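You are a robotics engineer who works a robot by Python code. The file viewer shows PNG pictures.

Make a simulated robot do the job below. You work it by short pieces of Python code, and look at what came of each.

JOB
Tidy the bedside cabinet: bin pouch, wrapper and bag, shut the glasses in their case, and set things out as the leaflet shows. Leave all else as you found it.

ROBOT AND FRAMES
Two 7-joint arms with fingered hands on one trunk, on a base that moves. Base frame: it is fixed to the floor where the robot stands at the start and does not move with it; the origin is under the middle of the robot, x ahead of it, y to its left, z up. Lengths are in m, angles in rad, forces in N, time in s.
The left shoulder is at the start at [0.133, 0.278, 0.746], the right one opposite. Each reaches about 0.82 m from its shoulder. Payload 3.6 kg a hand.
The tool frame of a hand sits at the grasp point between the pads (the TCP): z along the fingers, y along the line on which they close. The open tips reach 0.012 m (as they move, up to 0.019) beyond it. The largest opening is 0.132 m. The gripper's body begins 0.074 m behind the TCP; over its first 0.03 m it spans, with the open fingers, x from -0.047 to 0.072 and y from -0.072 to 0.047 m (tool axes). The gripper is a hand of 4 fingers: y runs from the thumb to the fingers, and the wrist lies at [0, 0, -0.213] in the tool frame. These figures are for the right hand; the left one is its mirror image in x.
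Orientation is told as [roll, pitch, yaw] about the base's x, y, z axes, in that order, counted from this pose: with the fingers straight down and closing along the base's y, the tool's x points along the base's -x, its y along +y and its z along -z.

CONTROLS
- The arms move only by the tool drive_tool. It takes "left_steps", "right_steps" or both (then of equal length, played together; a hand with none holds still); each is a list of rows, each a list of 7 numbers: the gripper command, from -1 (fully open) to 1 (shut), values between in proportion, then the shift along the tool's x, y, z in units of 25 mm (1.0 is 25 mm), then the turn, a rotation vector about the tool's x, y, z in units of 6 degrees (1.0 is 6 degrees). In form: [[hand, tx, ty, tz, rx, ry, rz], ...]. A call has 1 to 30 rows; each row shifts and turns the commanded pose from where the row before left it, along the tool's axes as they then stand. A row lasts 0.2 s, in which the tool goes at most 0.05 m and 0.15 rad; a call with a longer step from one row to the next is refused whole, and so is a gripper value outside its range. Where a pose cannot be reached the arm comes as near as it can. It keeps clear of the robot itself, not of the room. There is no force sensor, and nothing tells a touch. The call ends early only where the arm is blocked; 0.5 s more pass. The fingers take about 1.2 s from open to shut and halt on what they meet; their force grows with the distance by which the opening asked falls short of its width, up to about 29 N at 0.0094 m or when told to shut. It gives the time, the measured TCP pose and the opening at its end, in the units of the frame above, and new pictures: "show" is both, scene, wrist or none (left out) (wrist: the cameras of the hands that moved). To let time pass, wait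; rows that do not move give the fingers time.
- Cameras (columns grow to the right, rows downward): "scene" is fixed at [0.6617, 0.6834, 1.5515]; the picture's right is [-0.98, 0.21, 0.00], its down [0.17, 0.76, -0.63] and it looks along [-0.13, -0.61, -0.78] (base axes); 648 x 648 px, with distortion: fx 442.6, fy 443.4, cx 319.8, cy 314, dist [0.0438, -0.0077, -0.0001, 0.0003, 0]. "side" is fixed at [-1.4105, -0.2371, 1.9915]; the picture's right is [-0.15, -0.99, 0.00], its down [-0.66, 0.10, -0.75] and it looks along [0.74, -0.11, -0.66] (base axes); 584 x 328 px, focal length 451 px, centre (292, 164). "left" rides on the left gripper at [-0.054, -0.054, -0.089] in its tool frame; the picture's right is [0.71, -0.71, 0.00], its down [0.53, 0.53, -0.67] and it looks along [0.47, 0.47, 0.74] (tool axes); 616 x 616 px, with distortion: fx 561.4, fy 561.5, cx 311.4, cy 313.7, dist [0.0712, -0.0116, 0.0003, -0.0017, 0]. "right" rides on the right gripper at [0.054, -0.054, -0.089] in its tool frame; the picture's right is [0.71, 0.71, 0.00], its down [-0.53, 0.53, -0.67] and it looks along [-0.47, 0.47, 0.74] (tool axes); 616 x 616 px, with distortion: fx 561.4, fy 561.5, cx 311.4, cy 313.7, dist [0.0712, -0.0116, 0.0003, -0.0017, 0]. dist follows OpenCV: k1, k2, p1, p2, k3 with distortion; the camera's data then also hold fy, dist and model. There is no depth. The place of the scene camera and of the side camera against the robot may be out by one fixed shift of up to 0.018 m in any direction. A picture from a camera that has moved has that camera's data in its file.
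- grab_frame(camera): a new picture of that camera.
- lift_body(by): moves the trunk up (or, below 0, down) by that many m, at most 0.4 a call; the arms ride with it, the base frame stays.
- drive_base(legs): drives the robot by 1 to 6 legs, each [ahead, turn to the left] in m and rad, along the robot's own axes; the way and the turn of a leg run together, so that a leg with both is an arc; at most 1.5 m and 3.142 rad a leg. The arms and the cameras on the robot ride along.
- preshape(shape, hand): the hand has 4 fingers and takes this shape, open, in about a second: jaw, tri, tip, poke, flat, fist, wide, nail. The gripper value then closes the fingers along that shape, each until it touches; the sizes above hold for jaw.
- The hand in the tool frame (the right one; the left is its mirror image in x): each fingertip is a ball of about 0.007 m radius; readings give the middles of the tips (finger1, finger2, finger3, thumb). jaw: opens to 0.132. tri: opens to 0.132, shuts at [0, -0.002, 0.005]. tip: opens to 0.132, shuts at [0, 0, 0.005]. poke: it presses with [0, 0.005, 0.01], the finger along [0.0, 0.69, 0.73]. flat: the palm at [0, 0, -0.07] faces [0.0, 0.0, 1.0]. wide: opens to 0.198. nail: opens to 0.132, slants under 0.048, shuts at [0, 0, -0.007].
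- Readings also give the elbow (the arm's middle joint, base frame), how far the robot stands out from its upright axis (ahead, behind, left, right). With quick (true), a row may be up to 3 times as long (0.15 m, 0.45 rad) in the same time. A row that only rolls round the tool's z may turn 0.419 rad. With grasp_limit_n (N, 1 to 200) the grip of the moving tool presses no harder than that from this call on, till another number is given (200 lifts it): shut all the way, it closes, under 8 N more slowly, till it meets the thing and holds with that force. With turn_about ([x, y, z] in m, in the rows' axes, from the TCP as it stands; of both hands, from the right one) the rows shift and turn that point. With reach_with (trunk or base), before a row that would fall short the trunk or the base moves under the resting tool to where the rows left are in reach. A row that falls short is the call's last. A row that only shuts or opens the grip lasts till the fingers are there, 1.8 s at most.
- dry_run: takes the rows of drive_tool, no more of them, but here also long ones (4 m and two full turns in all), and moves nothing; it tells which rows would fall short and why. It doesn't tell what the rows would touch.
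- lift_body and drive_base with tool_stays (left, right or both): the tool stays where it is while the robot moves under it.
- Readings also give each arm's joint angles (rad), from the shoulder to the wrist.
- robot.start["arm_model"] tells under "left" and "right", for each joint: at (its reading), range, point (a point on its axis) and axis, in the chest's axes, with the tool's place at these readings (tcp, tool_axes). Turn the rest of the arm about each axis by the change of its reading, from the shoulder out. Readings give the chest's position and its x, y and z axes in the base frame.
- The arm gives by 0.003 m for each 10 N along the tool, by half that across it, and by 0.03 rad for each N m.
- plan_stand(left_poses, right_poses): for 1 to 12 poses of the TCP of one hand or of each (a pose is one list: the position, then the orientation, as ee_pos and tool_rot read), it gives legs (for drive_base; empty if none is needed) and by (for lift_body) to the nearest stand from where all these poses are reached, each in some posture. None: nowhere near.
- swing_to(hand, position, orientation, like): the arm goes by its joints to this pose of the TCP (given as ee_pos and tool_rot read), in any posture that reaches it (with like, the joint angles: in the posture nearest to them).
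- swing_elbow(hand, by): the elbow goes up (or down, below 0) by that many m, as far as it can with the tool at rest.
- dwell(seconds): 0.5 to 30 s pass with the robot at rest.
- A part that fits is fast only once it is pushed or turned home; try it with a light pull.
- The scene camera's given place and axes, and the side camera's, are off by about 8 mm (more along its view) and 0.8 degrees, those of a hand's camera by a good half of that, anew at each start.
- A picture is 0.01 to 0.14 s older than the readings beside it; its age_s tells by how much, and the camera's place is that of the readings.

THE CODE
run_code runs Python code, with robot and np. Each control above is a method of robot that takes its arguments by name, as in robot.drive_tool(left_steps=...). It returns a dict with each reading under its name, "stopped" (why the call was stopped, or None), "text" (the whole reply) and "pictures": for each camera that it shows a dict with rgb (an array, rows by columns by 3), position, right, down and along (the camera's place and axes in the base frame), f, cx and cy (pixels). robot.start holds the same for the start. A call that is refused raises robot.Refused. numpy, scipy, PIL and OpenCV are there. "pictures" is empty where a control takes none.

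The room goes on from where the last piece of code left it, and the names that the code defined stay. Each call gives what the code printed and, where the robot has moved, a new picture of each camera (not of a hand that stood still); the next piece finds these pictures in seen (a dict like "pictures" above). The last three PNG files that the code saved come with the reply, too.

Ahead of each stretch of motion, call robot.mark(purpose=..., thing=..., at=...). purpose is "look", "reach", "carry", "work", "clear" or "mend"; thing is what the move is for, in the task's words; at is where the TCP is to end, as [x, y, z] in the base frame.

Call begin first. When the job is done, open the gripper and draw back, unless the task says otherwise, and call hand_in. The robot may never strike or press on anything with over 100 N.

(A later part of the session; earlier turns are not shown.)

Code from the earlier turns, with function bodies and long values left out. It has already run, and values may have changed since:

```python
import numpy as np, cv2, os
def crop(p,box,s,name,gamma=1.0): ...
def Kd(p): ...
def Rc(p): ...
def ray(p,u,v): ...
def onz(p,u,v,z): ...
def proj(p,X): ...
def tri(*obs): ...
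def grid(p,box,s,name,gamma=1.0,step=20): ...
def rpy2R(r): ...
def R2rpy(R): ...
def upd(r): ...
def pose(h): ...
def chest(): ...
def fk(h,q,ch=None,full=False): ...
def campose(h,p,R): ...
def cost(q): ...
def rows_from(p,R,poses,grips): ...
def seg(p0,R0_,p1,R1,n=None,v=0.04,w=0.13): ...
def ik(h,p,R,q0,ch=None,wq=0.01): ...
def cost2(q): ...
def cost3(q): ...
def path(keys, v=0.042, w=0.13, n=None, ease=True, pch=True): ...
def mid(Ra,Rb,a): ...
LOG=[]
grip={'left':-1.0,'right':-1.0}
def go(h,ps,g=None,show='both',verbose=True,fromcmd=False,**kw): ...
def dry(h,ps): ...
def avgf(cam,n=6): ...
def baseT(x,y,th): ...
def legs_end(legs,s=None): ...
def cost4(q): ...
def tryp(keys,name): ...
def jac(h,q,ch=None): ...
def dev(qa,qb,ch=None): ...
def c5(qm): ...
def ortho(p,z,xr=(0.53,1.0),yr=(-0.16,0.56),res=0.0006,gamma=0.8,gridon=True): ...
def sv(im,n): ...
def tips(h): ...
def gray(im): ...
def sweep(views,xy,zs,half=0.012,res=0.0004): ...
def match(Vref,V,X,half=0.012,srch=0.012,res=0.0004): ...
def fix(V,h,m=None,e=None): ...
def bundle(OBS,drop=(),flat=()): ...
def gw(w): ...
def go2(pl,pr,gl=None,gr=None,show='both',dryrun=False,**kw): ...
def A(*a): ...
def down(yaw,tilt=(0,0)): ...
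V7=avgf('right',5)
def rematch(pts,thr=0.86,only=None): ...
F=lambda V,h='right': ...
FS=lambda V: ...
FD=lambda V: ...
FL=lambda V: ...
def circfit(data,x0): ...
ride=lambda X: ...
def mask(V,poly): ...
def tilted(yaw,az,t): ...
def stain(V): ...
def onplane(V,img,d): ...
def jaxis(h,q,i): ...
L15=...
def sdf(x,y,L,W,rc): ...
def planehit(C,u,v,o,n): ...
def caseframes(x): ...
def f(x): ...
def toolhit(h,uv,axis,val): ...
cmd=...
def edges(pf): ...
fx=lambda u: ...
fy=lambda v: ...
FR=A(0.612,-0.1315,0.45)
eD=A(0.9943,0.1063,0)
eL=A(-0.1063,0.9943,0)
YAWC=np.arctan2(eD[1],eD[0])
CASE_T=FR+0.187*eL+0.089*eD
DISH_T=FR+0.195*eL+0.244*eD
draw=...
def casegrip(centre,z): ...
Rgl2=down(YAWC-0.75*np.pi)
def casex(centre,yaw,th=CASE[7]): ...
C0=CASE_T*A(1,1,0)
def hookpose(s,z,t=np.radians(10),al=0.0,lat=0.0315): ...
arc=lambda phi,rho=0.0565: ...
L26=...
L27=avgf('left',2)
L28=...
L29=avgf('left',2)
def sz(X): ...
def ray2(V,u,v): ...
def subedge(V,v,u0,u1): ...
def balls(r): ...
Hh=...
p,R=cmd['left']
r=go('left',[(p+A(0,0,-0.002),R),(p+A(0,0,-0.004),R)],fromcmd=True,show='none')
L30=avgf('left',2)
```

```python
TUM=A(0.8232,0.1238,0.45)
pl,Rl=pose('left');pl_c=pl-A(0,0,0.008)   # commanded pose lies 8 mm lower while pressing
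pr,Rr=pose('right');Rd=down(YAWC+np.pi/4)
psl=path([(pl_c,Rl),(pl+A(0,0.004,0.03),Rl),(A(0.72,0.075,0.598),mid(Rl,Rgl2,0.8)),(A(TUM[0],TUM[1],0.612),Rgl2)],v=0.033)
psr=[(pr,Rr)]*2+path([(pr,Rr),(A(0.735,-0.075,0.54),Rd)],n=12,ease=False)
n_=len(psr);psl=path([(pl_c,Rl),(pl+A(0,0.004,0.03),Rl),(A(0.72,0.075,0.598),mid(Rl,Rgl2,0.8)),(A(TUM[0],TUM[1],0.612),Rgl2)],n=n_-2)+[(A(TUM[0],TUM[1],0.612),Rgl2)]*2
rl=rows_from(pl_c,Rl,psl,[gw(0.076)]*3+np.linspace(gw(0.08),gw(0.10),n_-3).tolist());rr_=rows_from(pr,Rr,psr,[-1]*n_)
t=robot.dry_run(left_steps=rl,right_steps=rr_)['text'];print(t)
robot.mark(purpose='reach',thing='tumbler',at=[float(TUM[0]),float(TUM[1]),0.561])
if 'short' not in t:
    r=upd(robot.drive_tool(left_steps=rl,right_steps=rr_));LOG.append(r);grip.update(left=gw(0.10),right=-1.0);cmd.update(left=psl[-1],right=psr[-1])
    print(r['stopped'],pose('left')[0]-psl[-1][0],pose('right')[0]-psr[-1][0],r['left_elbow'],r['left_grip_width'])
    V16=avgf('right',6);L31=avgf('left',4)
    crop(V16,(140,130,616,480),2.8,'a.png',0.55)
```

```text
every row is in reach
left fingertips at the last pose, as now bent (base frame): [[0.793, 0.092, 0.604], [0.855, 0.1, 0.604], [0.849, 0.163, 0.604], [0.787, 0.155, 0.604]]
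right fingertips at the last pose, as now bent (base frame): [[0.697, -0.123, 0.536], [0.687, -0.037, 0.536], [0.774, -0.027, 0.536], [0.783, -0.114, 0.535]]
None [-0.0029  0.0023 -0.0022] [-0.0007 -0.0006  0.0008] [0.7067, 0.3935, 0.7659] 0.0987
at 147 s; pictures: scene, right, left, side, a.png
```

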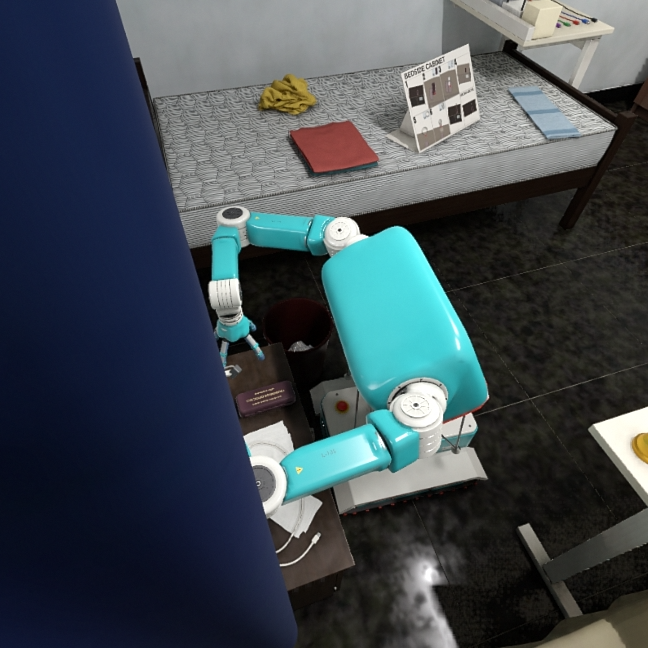

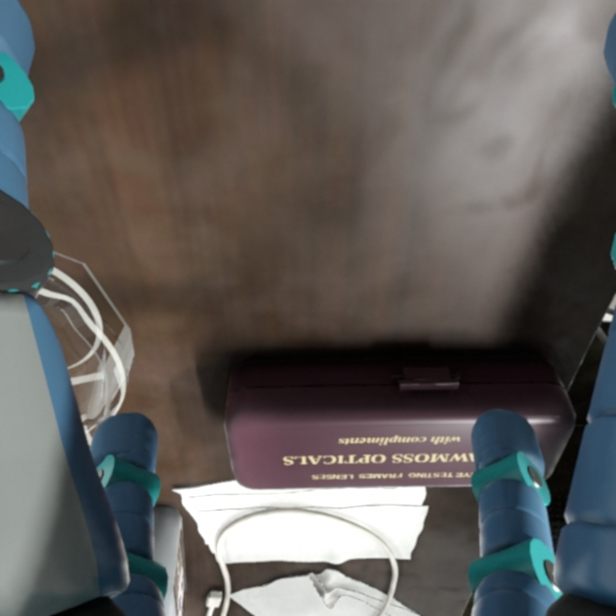

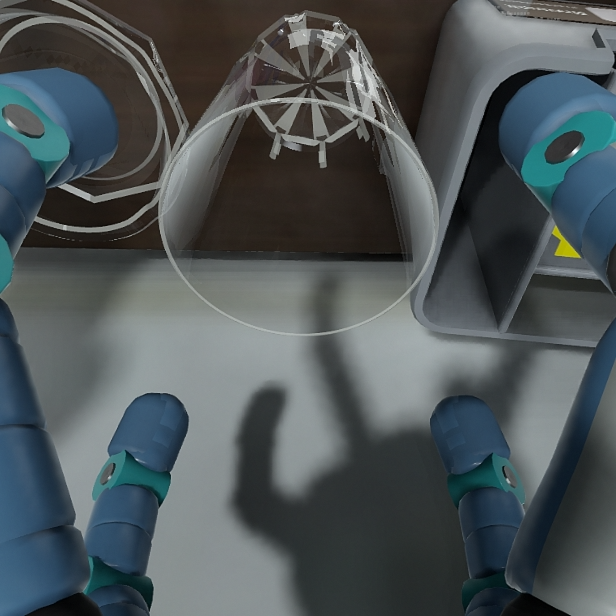

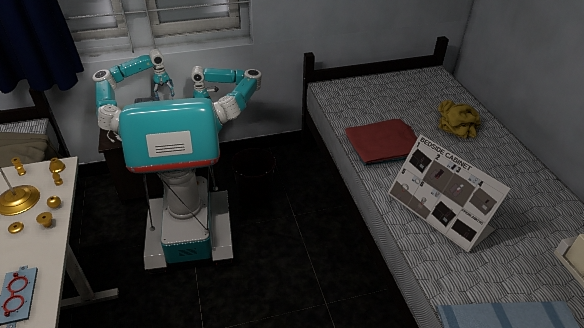

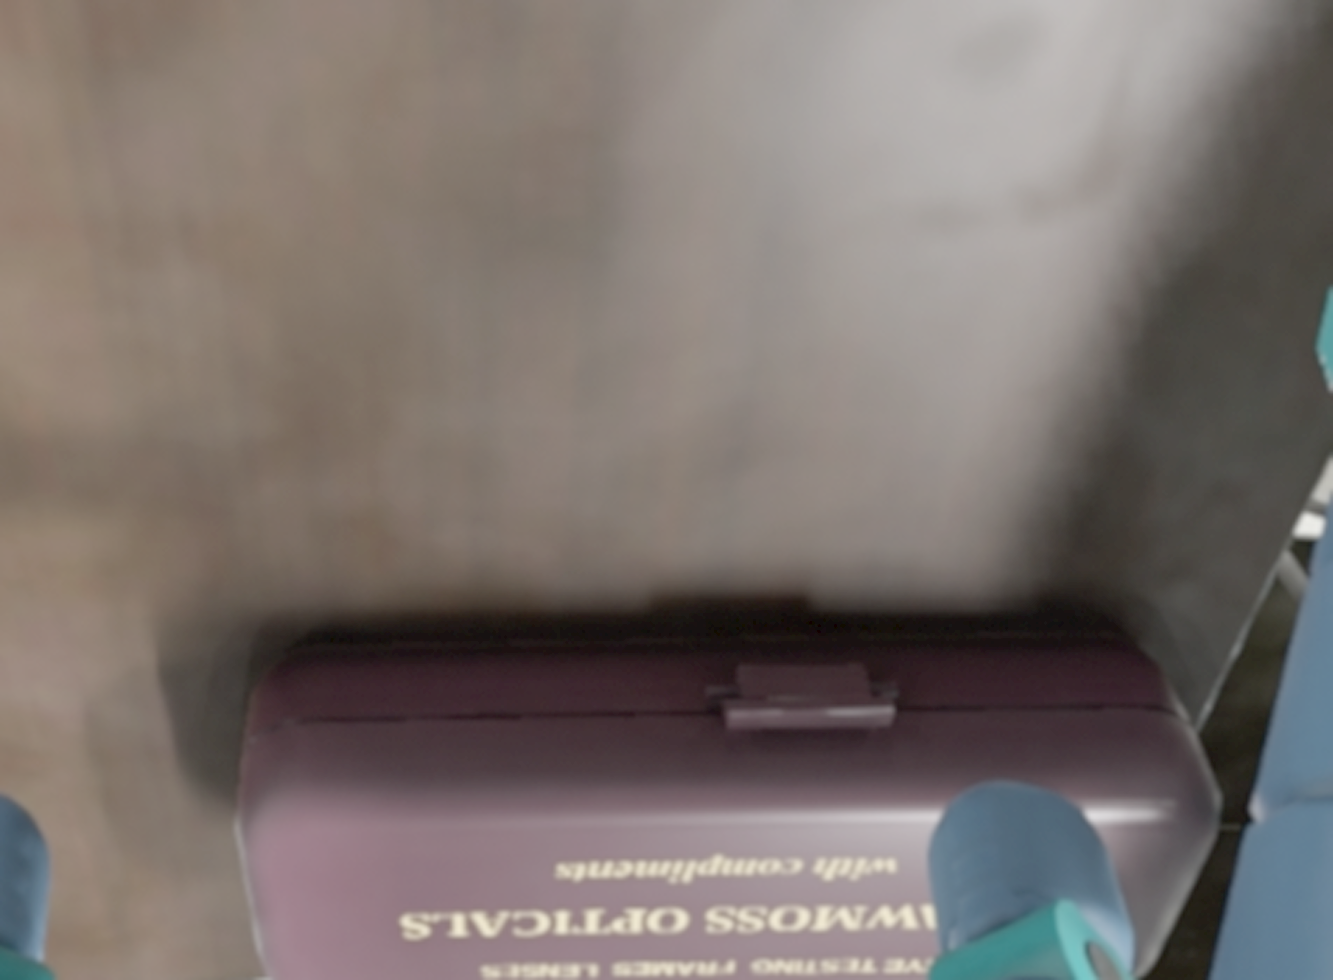

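```python
l31=FL(L31)
tb=[(l31,[(161.5,215),(197,132),(305,100),(400,134),(436,220),(392,301),(300,333),(205,298)]),(FL(L15),[(175,448),(225,464),(256,510),(240,552),(185,567)]),(F(V7),[(346,562),(355,542),(380,526),(410,518),(445,515),(360,583),(385,594),(420,598),(455,596)])]
print('rim',circfit(tb,[0.82,0.126,0.57,0.035]));print('rim L31 only at .570',[onz(l31,u,v,0.57)[:2].round(4).tolist() for u,v in tb[0][1]])
print('base',onz(l31,312,85,0.4532))
print('tidy edge',onz(l31,414,305,0.546),onz(l31,452,130,0.546),onz(l31,435,333,0.546))
sv(np.hstack([ortho(l31,0.483,(0.78,0.92),(-0.04,0.10),0.00025,0.6),ortho(FL(L15),0.483,(0.78,0.92),(-0.04,0.10),0.00025,0.6),ortho(FL(L28),0.483,(0.78,0.92),(-0.04,0.10),0.00025,0.6)]),'a.png')
sv(np.hstack([ortho(l31,0.456,(0.78,0.92),(-0.04,0.10),0.00025,0.6),ortho(FL(L15),0.456,(0.78,0.92),(-0.04,0.10),0.00025,0.6),ortho(FL(L28),0.456,(0.78,0.92),(-0.04,0.10),0.00025,0.6)]),'b.png')
sv(ortho(F(V16),0.486,(0.58,0.80),(0.0,0.13),0.00025,0.6),'c.png')
```

```text
rim (array([0.8259, 0.1253, 0.5707, 0.0382]), np.float64(0.0019415135806435807))
rim L31 only at .570 [[0.8256, 0.0882], [0.8009, 0.0986], [0.79, 0.124], [0.7955, 0.1477], [0.818, 0.1624], [0.8476, 0.1564], [0.8648, 0.1296], [0.8539, 0.0993]]
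base [0.828  0.1264 0.4532]
tidy edge [0.8682 0.1705 0.546 ] [0.8029 0.1663 0.546 ] [0.8808 0.1814 0.546 ]
at 147 s; pictures: a.png, b.png, c.png
```

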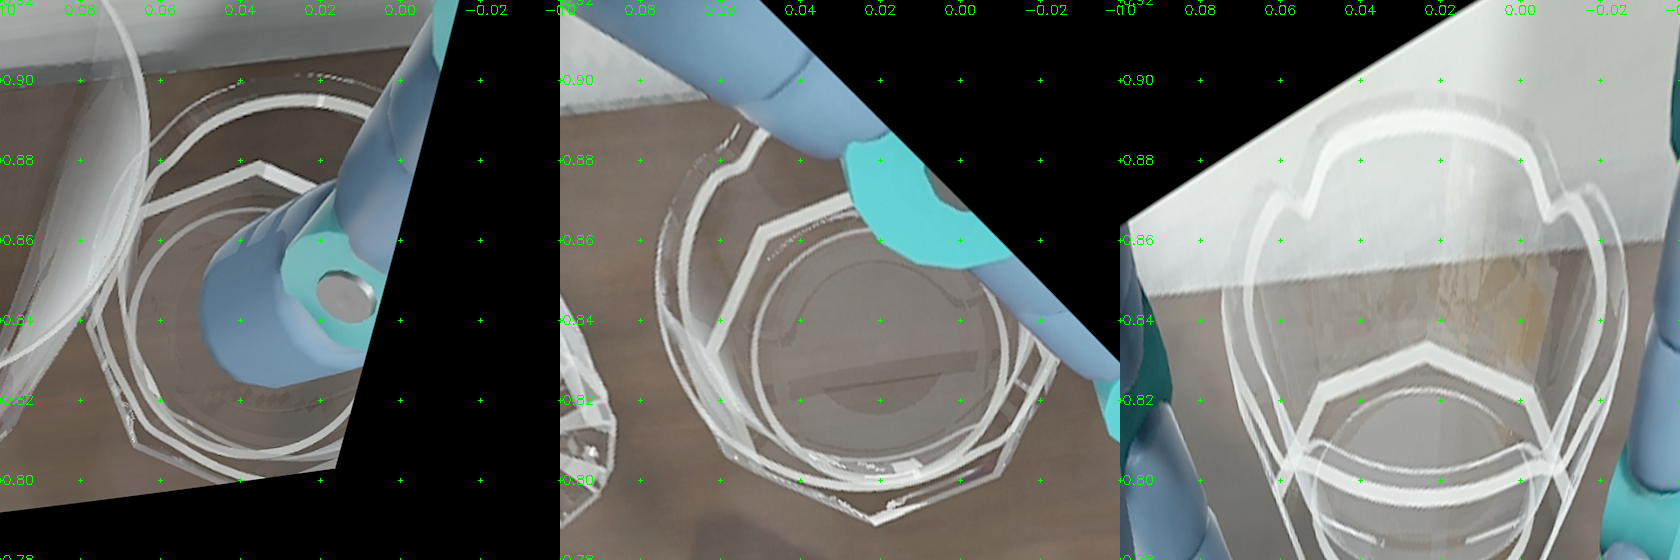

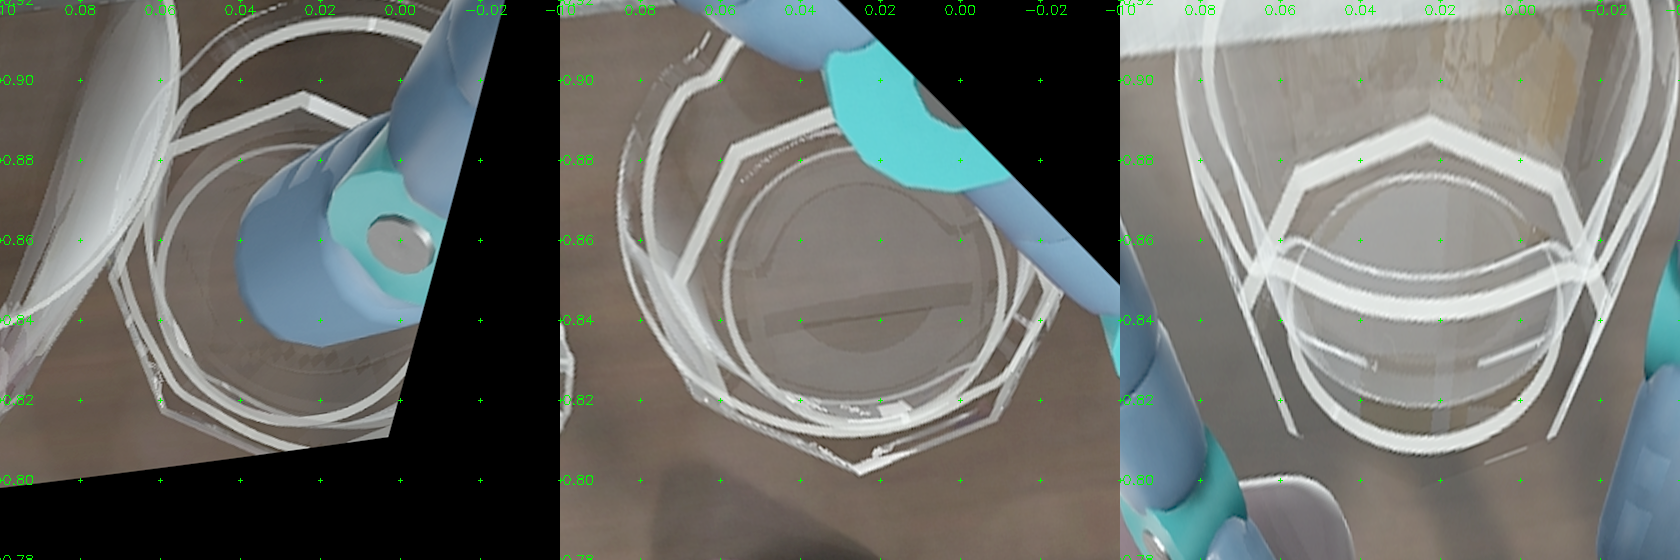

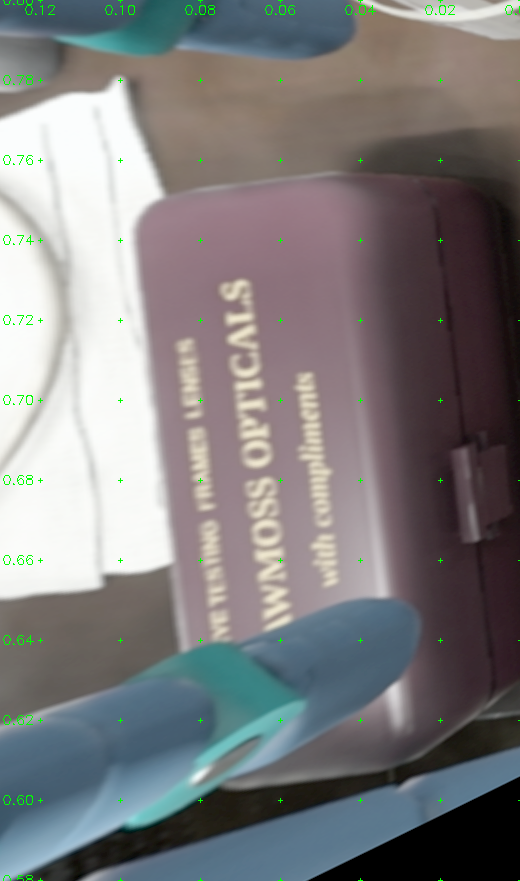

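```python
p,R=pose('left');Tt=A(0.8255,0.1248,0.562)
ps=[(A(Tt[0],Tt[1],z),Rgl2) for z in(0.594,0.576,0.565,0.562)];print(dry('left',ps))
r=go('left',ps,g=gw(0.092),show='wrist');print(tips('left'));sv(r['pictures']['left']['rgb'],'a.png')
if not r['stopped'] and np.linalg.norm(pose('left')[0]-Tt)<0.004:
    r=go('left',[(Tt,Rgl2)]*2,g=1,fromcmd=True,show='wrist',grasp_limit_n=16);print(r['left_fingertips'],tips('left'))
```

```text
every row is in reach
left t 148.8 stopped None pos [0.8264 0.1256 0.5624] err [0.0009 0.0008 0.0004] rot err [ 0.004  0.    -0.   ] w 0.0904 q [1.901, 0.674, -1.143, 1.548, -1.607, 1.7, -2.557]
[[0.794  0.0852 0.5569]
 [0.8671 0.0934 0.5564]
 [0.8594 0.1665 0.5573]
 [0.7859 0.1588 0.5578]]
left t 150.4 stopped None pos [0.8256 0.1269 0.5627] err [0.0001 0.0021 0.0007] rot err [ 0.004  0.    -0.   ] w 0.0685 q [1.901, 0.674, -1.143, 1.548, -1.607, 1.7, -2.557]
[[-0.043, -0.0005, 0.0044], [-0.0005, 0.0421, 0.005], [0.0398, -0.0002, 0.0046], [0.0001, -0.0402, 0.005]] [[0.7982 0.0938 0.5582]
 [0.858  0.1001 0.5576]
 [0.8504 0.158  0.5582]
 [0.7944 0.1523 0.5578]]
at 150 s; pictures: scene, left, side, a.png
```

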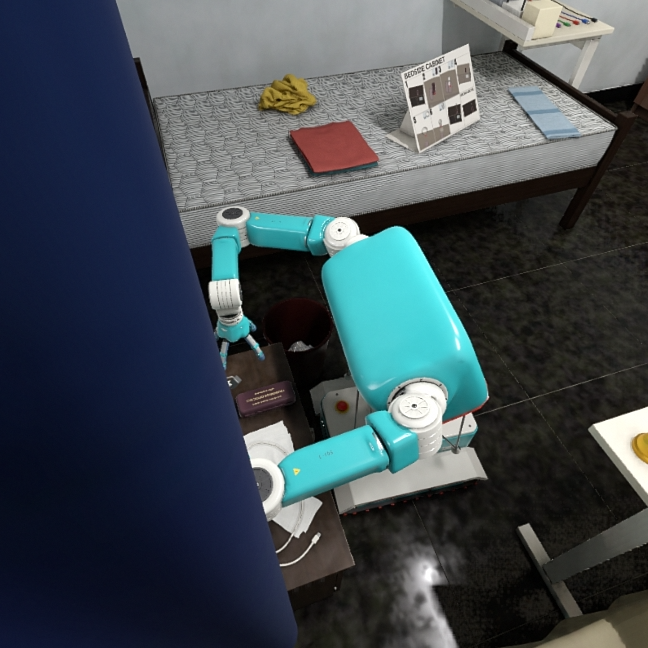

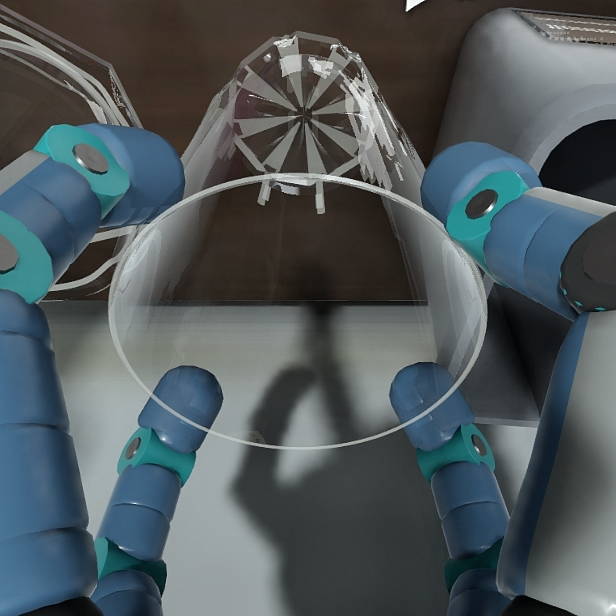

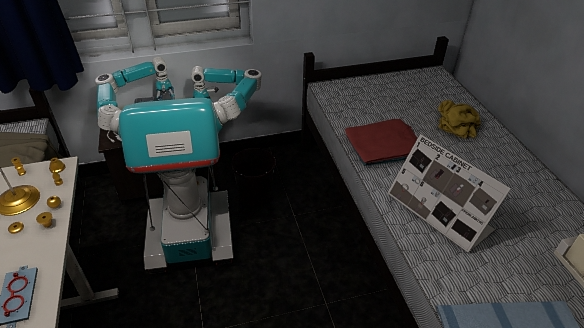

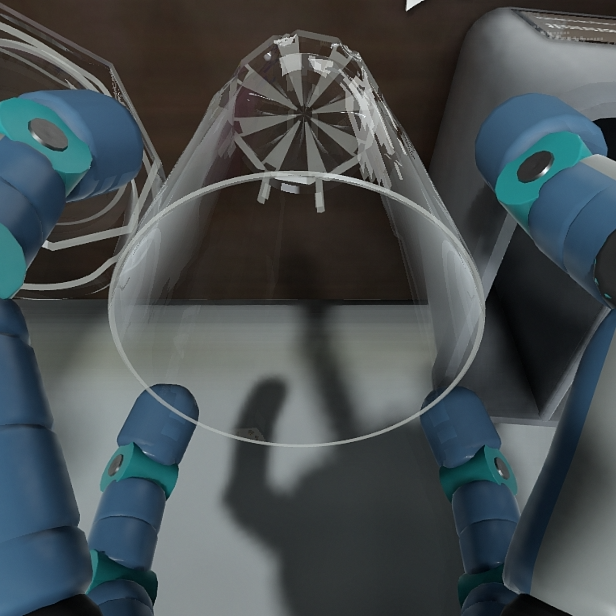

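```python
L32=avgf('left',2);pl,Rl=pose('left');TB=onz(FL(L32),303,116,0.4532)-pl;print('base rel',TB)
ZG=pl[2]
pr,Rr=pose('right');DISH=A(0.848,0.0235,0.45);Rd=down(np.radians(57))
Lh=A(0.695,0.165,0.615)
psl=path([(pl,Rl),(pl+A(0,-0.003,0.03),Rgl2),(A(0.80,0.116,0.617),Rgl2),(A(0.745,0.125,0.618),Rgl2),(Lh,Rgl2)],v=0.022)
psr=[(pr,Rr)]*(len(psl)-4)+path([(pr,Rr),(A(0.82,-0.02,0.545),Rd),(DISH+A(0,0,0.075),Rd)],v=0.028)
t=go2(psl,psr,dryrun=True);print(len(psl),len(psr),t)
robot.mark(purpose='carry',thing='tumbler, held aside while the dish is reached',at=Lh.tolist())
if 'short' not in t:
    r=go2(psl,psr,gl=1,gr=-1,show='none');print(r['left_elbow'],r['right_elbow']);V17=avgf('right',4);L33=avgf('left',2)
    sv(np.hstack([ortho(F(V17),z,(0.78,0.92),(-0.045,0.095),0.00025,0.6) for z in(0.483,0.452)]),'a.png')
```

```text
base rel [ 0.0018 -0.0024 -0.1095]
10 13 every row is in reach
left fingertips at the last pose, as now bent (base frame): [[0.669, 0.131, 0.609], [0.728, 0.138, 0.609], [0.721, 0.196, 0.609], [0.664, 0.189, 0.609]]
right fingertips at the last pose, as now bent (base frame): [[0.81, -0.037, 0.521], [0.788, 0.064, 0.521], [0.889, 0.085, 0.521], [0.91, -0.016, 0.521]]
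left t 153.6 stopped None pos [0.696  0.1632 0.6136] err [ 0.001  -0.0018 -0.0014] rot err [-0.004  0.002  0.004] w 0.0685 q [1.969, 0.908, -1.1, 2.122, -1.382, 1.695, -2.162]
right t 153.6 stopped None pos [0.8482 0.0233 0.5263] err [ 0.0002 -0.0002  0.0013] rot err [ 0.001 -0.001  0.002] w 0.1318 q [1.862, 0.565, -1.164, 1.395, 1.456, -1.648, -1.335]
[0.6899, 0.4497, 0.7883] [0.7242, -0.2394, 0.7219]
at 154 s; pictures: scene, right, left, side, a.png
```

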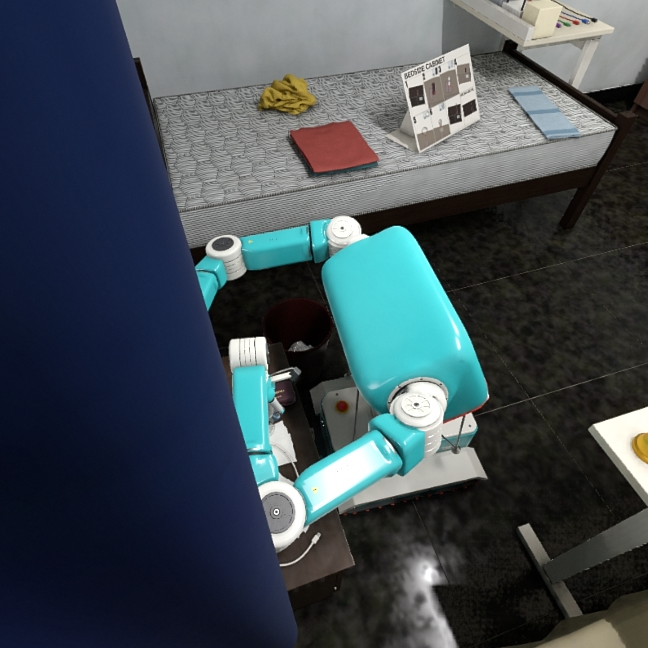

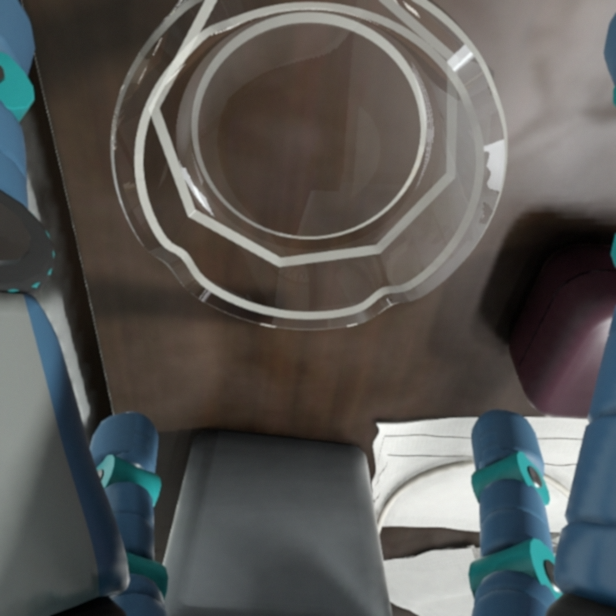

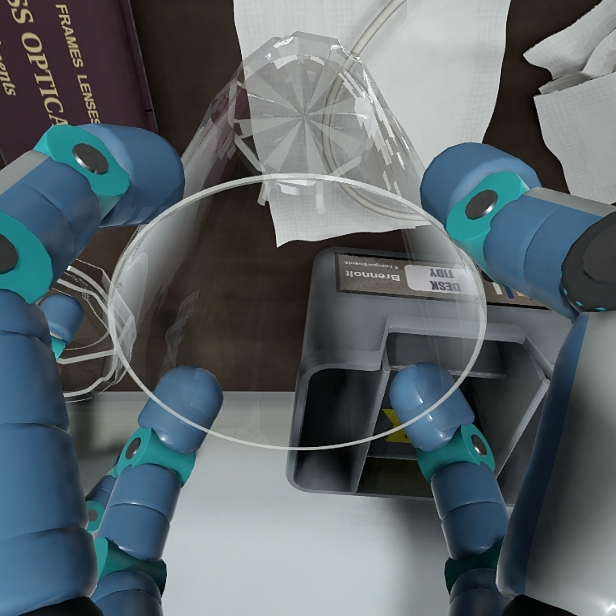

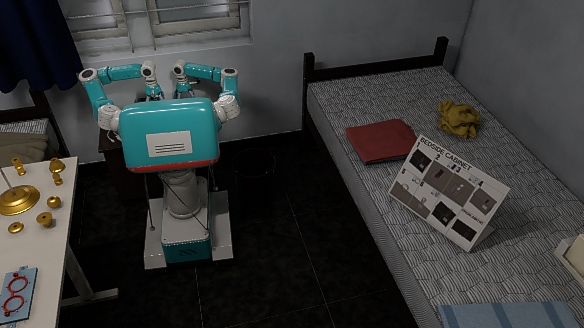

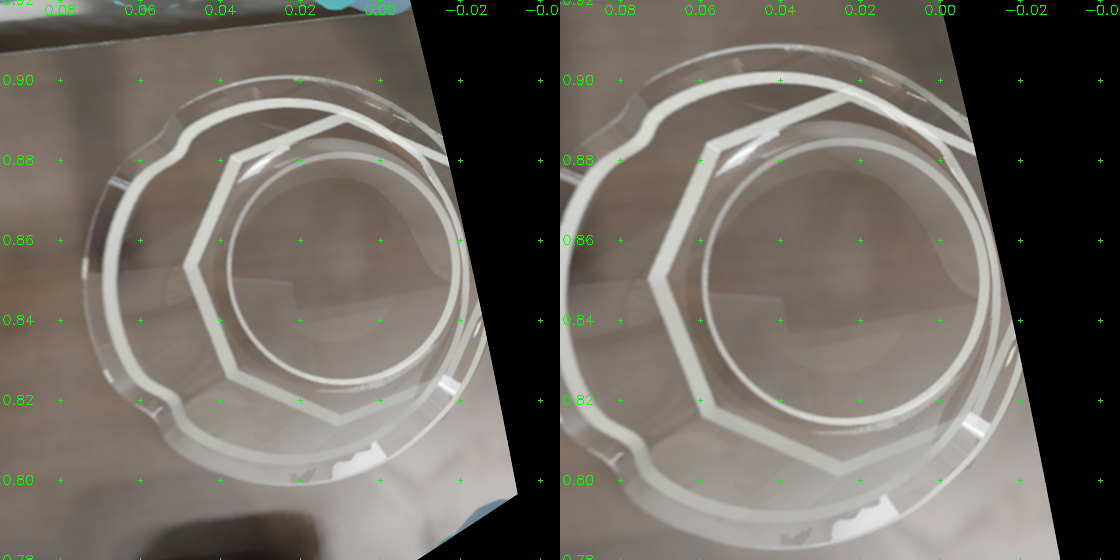

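```python
p,R=pose('right');Td=A(0.8495,0.0235,0.4715)
ps=[(A(Td[0],Td[1],z),Rd) for z in(0.508,0.489,0.476,0.4715)]
Td2=A(DISH_T[0],DISH_T[1],0.4715);Rd2=down(np.radians(57)+0.0)
print(dry('right',ps+[(Td+A(0,0,0.012),Rd),(Td2+A(0,0,0.012),Rd2),(Td2,Rd2),(Td2+A(0,0,0.06),Rd2)]))
robot.mark(purpose='reach',thing='dish',at=Td.tolist())
r=go('right',ps,g=gw(0.122),show='wrist');sv(r['pictures']['right']['rgb'],'a.png')
if not r['stopped'] and np.linalg.norm(pose('right')[0]-Td)<0.004:
    r=go('right',[(Td,Rd)]*2,g=1,fromcmd=True,show='wrist',grasp_limit_n=14);print(r['right_fingertips'],tips('right'),tips('right').mean(0))
```

```text
every row is in reach
right t 154.9 stopped None pos [0.8501 0.0251 0.4692] err [ 0.0006  0.0016 -0.0023] rot err [ 0.001 -0.002  0.001] w 0.1209 q [1.778, 0.531, -1.206, 1.361, 1.379, -1.566, -1.354]
right t 157.6 stopped None pos [0.8492 0.0248 0.4726] err [-0.0003  0.0013  0.0011] rot err [ 0.001 -0.002  0.001] w 0.0931 q [1.78, 0.531, -1.204, 1.361, 1.381, -1.569, -1.354]
[[0.0546, 0.0003, 0.0056], [-0.0004, 0.0511, 0.005], [-0.0525, 0.0001, 0.0047], [0.0006, -0.0558, 0.0046]] [[ 0.8193 -0.0209  0.4669]
 [ 0.8065  0.0529  0.4675]
 [ 0.8777  0.0689  0.468 ]
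 [ 0.8957 -0.006   0.4681]] [0.8498 0.0237 0.4676]
at 158 s; pictures: scene, right, side, a.png
```

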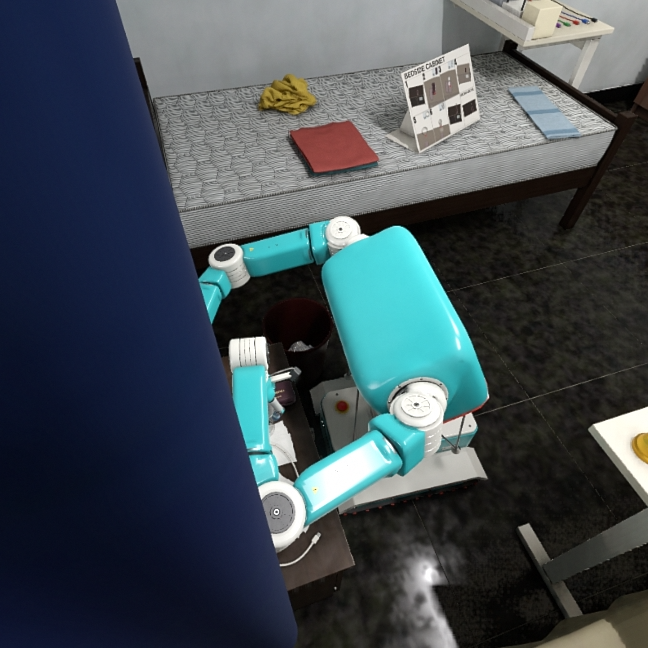

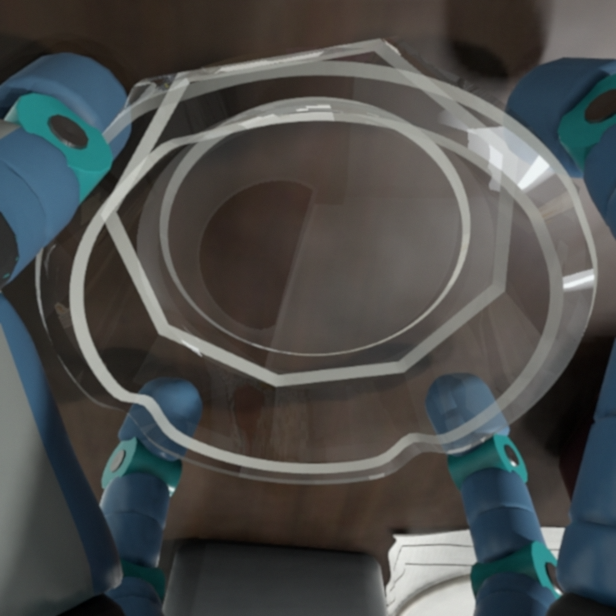

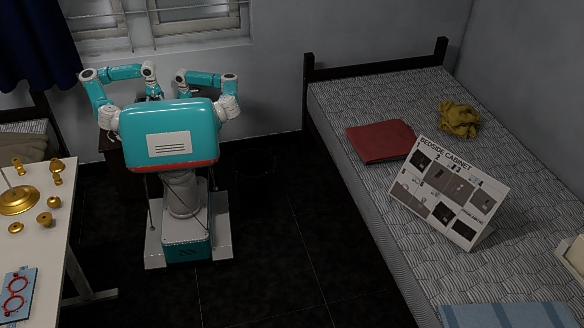

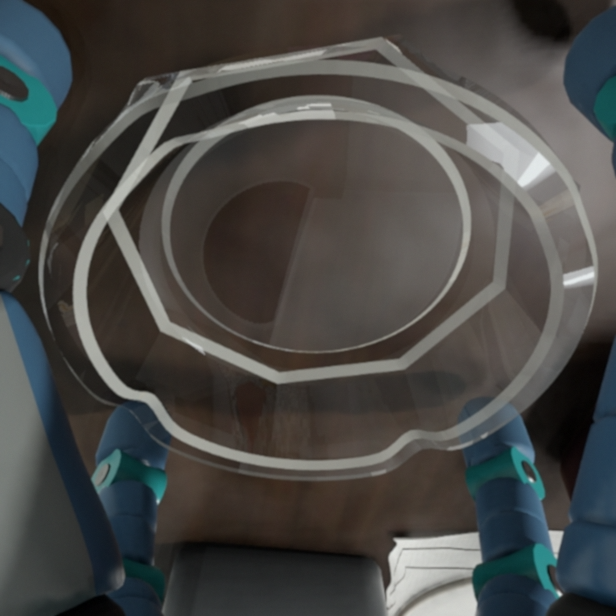

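```python
print(cmd, grip)
print(DISH_T, CASE_T, Td, TB, ZG, FR,eD,eL)
S=robot.grab_frame(camera='scene')['pictures']['scene']
R_=robot.grab_frame(camera='right')['pictures']['right']
L_=robot.grab_frame(camera='left')['pictures']['left']
from PIL import Image
Image.fromarray(S['rgb']).resize((1296,1296),Image.LANCZOS).save('s.png')
Image.fromarray(R_['rgb']).save('r.png')
Image.fromarray(L_['rgb']).save('l.png')
```

```text
{'left': (array([0.695, 0.165, 0.615]), array([[ 0.6279,  0.7783,  0.    ],
       [ 0.7783, -0.6279,  0.    ],
       [ 0.    ,  0.    , -1.    ]])), 'right': (array([0.8495, 0.0235, 0.4715]), array([[-0.5446, -0.8387,  0.    ],
       [-0.8387,  0.5446,  0.    ],
       [ 0.    ,  0.    , -1.    ]]))} {'left': 1, 'right': 1}
[0.8339 0.0883 0.45  ] [0.6806 0.0639 0.45  ] [0.8495 0.0235 0.4715] [ 0.0018 -0.0024 -0.1095] 0.5627 [ 0.612  -0.1315  0.45  ] [0.9943 0.1063 0.    ] [-0.1063  0.9943  0.    ]
at 158 s; pictures: s.png, r.png, l.png
```

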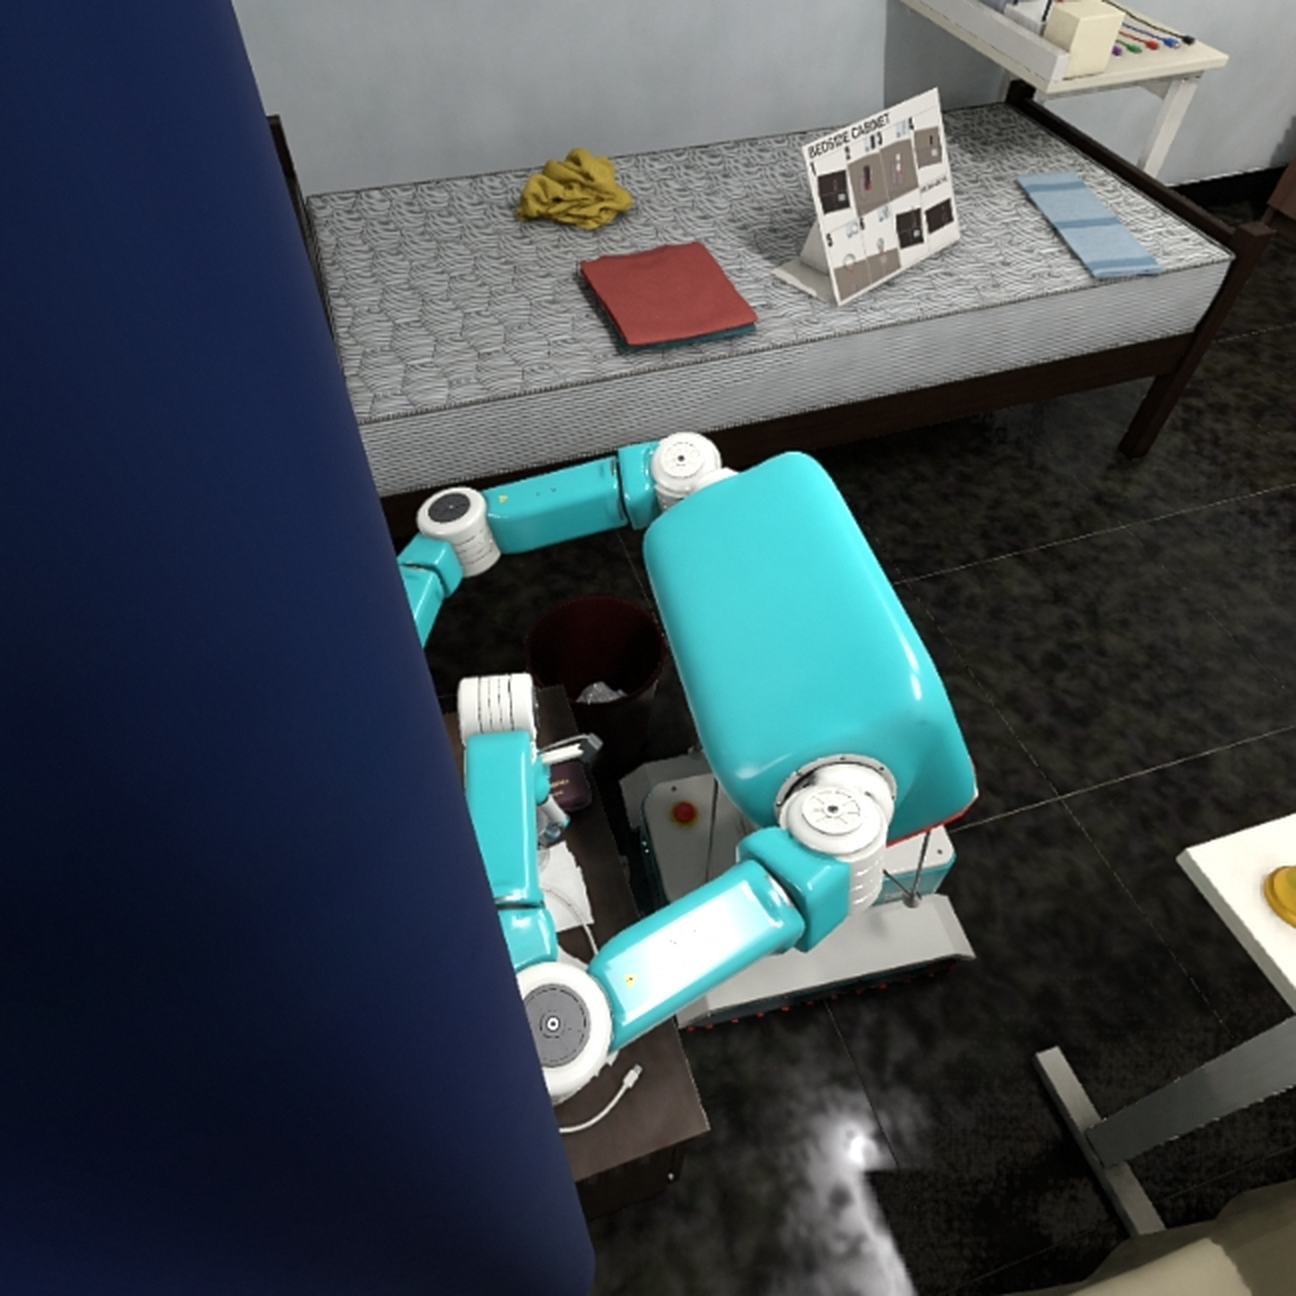

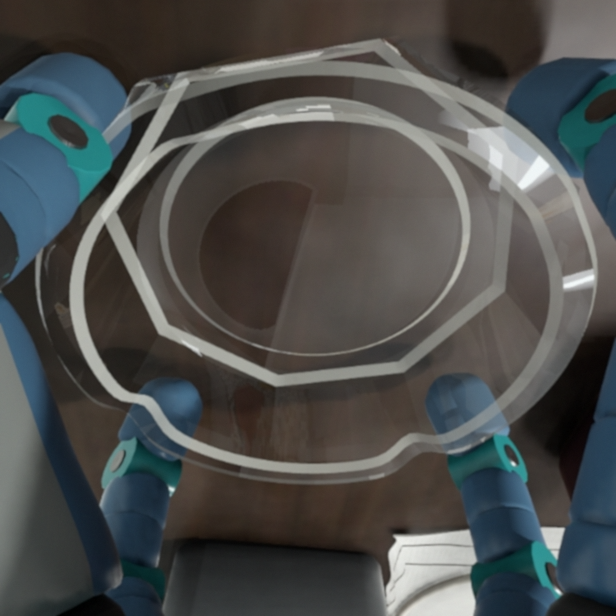

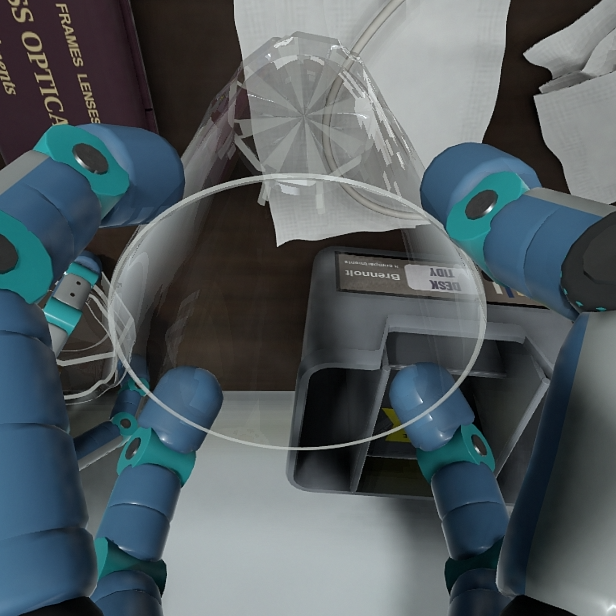

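```python
p,R=pose('right')
Te=np.array([0.8336,0.0885,0.4722])
keys=[(p,R),(p+[-0.001,0.004,0.012],Rd),(0.5*(p+Te)+[0,0,0.015],Rd),(Te+[0.001,-0.003,0.011],Rd),(Te+[0,0,0.004],Rd)]
ps=path(keys,v=0.018,w=0.13)+[(Te,Rd)]
for q in ps: print(q[0].round(4))
t=dry('right',ps);print(t)
if 'short' not in t:
    robot.mark(purpose='carry',thing='glass dish',at=Te.tolist())
    r=go('right',ps,show='both')
    print(tips('right'))
```

```text
[0.8487 0.0266 0.4812]
[0.8454 0.04   0.4866]
[0.8417 0.0555 0.4874]
[0.8381 0.071  0.4866]
[0.8345 0.086  0.4828]
[0.8336 0.0885 0.4762]
[0.8336 0.0885 0.4722]
every row is in reach
right t 159.6 stopped None pos [0.8355 0.0878 0.4709] err [ 0.0019 -0.0007 -0.0013] rot err [-0.004  0.004 -0.004] w 0.0931 q [1.829, 0.349, -1.21, 1.215, 1.363, -1.578, -1.307]
[[0.8053 0.0423 0.4656]
 [0.7929 0.1161 0.4659]
 [0.8642 0.1318 0.4659]
 [0.8818 0.0567 0.4662]]
at 160 s; pictures: scene, right, side
```

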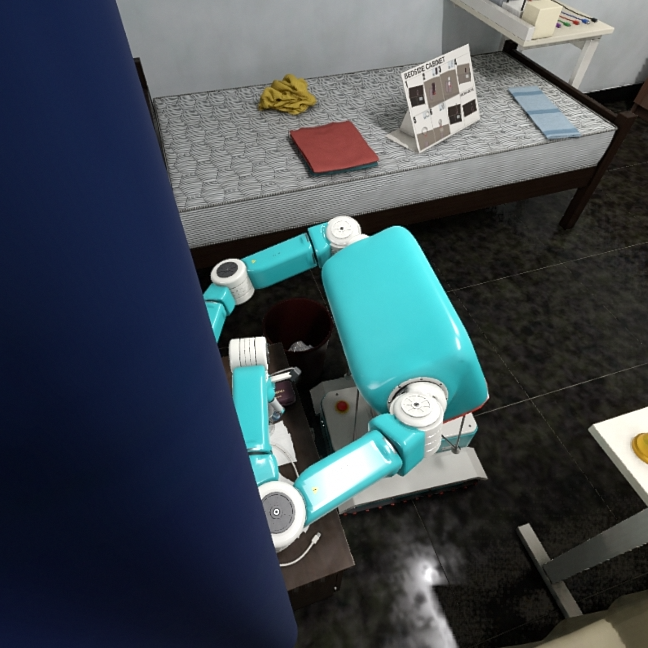

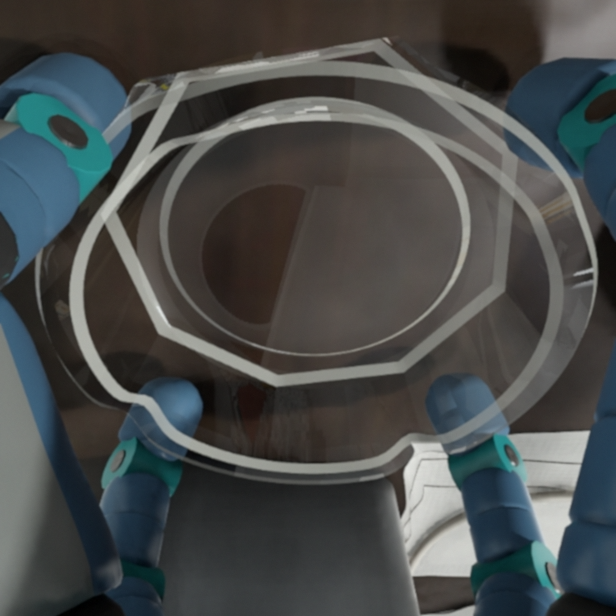

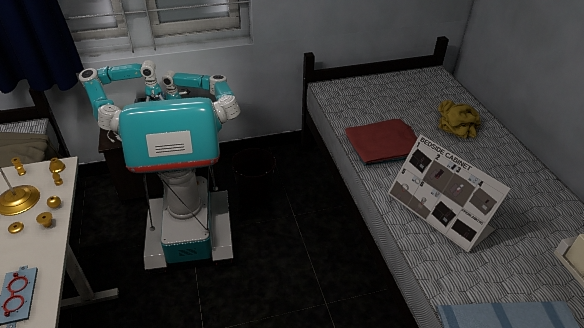

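```python
pr,Rr=pose('right');pl,Rl=pose('left')
DC=pr[:2]+np.array([0.0006,-0.0011]);print('dish',DC)
Rr2=down(40) if False else Rd
rp=[(pr,Rr)]*2+path([(pr,Rr),(pr+[0,0,0.022],Rr),(pr+[-0.002,-0.006,0.048],Rr),(np.array([0.815,0.0,0.555]),Rd),(np.array([0.785,-0.13,0.57]),Rd)],v=0.04)
gr=[gw(0.112)]*5+list(np.linspace(gw(0.112),-1,len(rp)-5))
Tl=np.array([DC[0]-TB[0],DC[1]-TB[1],0.607])
lp=path([(pl,Rl),(np.array([0.745,0.123,0.615]),Rgl2),(np.array([0.80,0.097,0.613]),Rgl2),(Tl,Rgl2)],v=0.032)
k=len(rp)-len(lp)+2
lp2=[(pl,Rl)]*k+lp
for i in range(max(len(rp),len(lp2))):
    a=rp[min(i,len(rp)-1)][0];b=lp2[min(i,len(lp2)-1)][0]
    print(i,a.round(3),b.round(3),np.linalg.norm((a-b)[:2]).round(3))
print(go2(lp2,rp,gl=1,gr=gr,dryrun=True)[:600])
```

```text
dish [0.8361 0.0867]
0 [0.836 0.088 0.471] [0.696 0.163 0.614] 0.158
1 [0.836 0.088 0.471] [0.696 0.163 0.614] 0.158
2 [0.836 0.088 0.493] [0.696 0.163 0.614] 0.158
3 [0.831 0.074 0.528] [0.696 0.163 0.614] 0.162
4 [0.824 0.039 0.545] [0.696 0.163 0.614] 0.178
5 [0.815 0.002 0.555] [0.707 0.153 0.614] 0.186
6 [ 0.807 -0.036  0.562] [0.727 0.135 0.615] 0.189
7 [ 0.798 -0.074  0.567] [0.749 0.121 0.615] 0.201
8 [ 0.789 -0.113  0.57 ] [0.772 0.108 0.614] 0.221
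9 [ 0.785 -0.13   0.57 ] [0.797 0.098 0.613] 0.228
10 [ 0.785 -0.13   0.57 ] [0.823 0.091 0.61 ] 0.224
11 [ 0.785 -0.13   0.57 ] [0.834 0.089 0.607] 0.225
every row is in reach
left fingertips at the last pose, as now bent (base frame): [[0.807, 0.057, 0.602], [0.866, 0.064, 0.603], [0.858, 0.12, 0.603], [0.803, 0.115, 0.603]]
right fingertips at the last pose, as now bent (base frame): [[0.755, -0.176, 0.564], [0.742, -0.103, 0.564], [0.813, -0.086, 0.564], [0.831, -0.16, 0.564]]
at 160 s; pictures: scene, side
```

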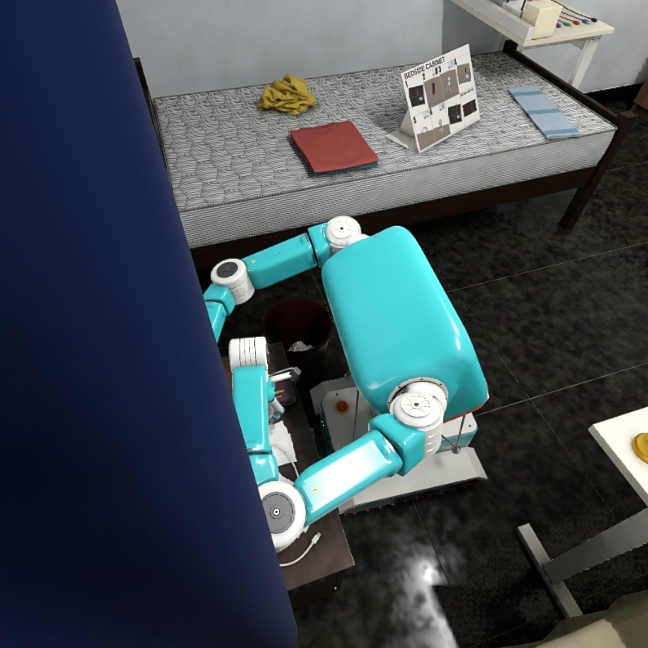

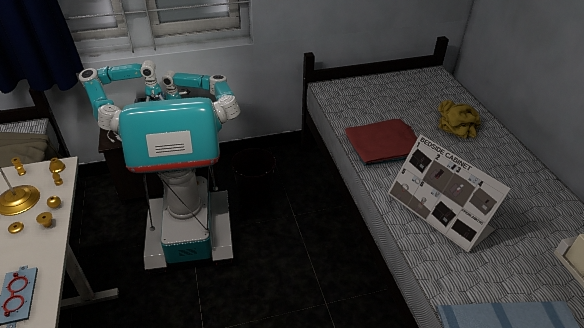

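```python
rp=[(pr+[0,0,0.0005],Rr)]*2+[(pr+[0,0,0.016],Rr),(pr+[0,-0.002,0.044],Rr)]+path([(pr+[0,-0.002,0.044],Rr),(np.array([0.826,0.045,0.545]),Rd),(np.array([0.812,-0.02,0.558]),Rd),(np.array([0.79,-0.12,0.565]),Rd)],v=0.042,ease=False)
gr=[gw(0.112)]*4+list(np.linspace(gw(0.112),-1,len(rp)-4))
t=dry('right',rp);print(t)
if 'short' not in t:
    robot.mark(purpose='clear',thing='glass dish',at=rp[-1][0].tolist())
    r=go('right',rp,g=gr,show='none')
    V=F(avgf('right',4));VD=V
    im=V['rgb'].copy();im=cv2.resize(im,None,fx=2,fy=2,interpolation=cv2.INTER_CUBIC)
    a=np.linspace(0,2*np.pi,80)
    def circ(c,R,z): return np.c_[c[0]+R*np.cos(a),c[1]+R*np.sin(a),np.full_like(a,z)]
    im0=im.copy()
    draw(im,V,circ(DC,0.051,0.483),s=2);draw(im,V,circ(DC,0.033,0.457),(255,0,0),s=2)
    sv(im,'a.png');sv(im0,'b.png')
```

```text
every row is in reach
right t 163.7 stopped None pos [ 0.7901 -0.1179  0.5633] err [ 0.0001  0.0021 -0.0017] rot err [ 0.007 -0.001 -0.003] w 0.1311 q [1.723, 1.042, -1.019, 1.923, 1.576, -1.709, -1.283]
at 164 s; pictures: scene, right, side, a.png, b.png
```

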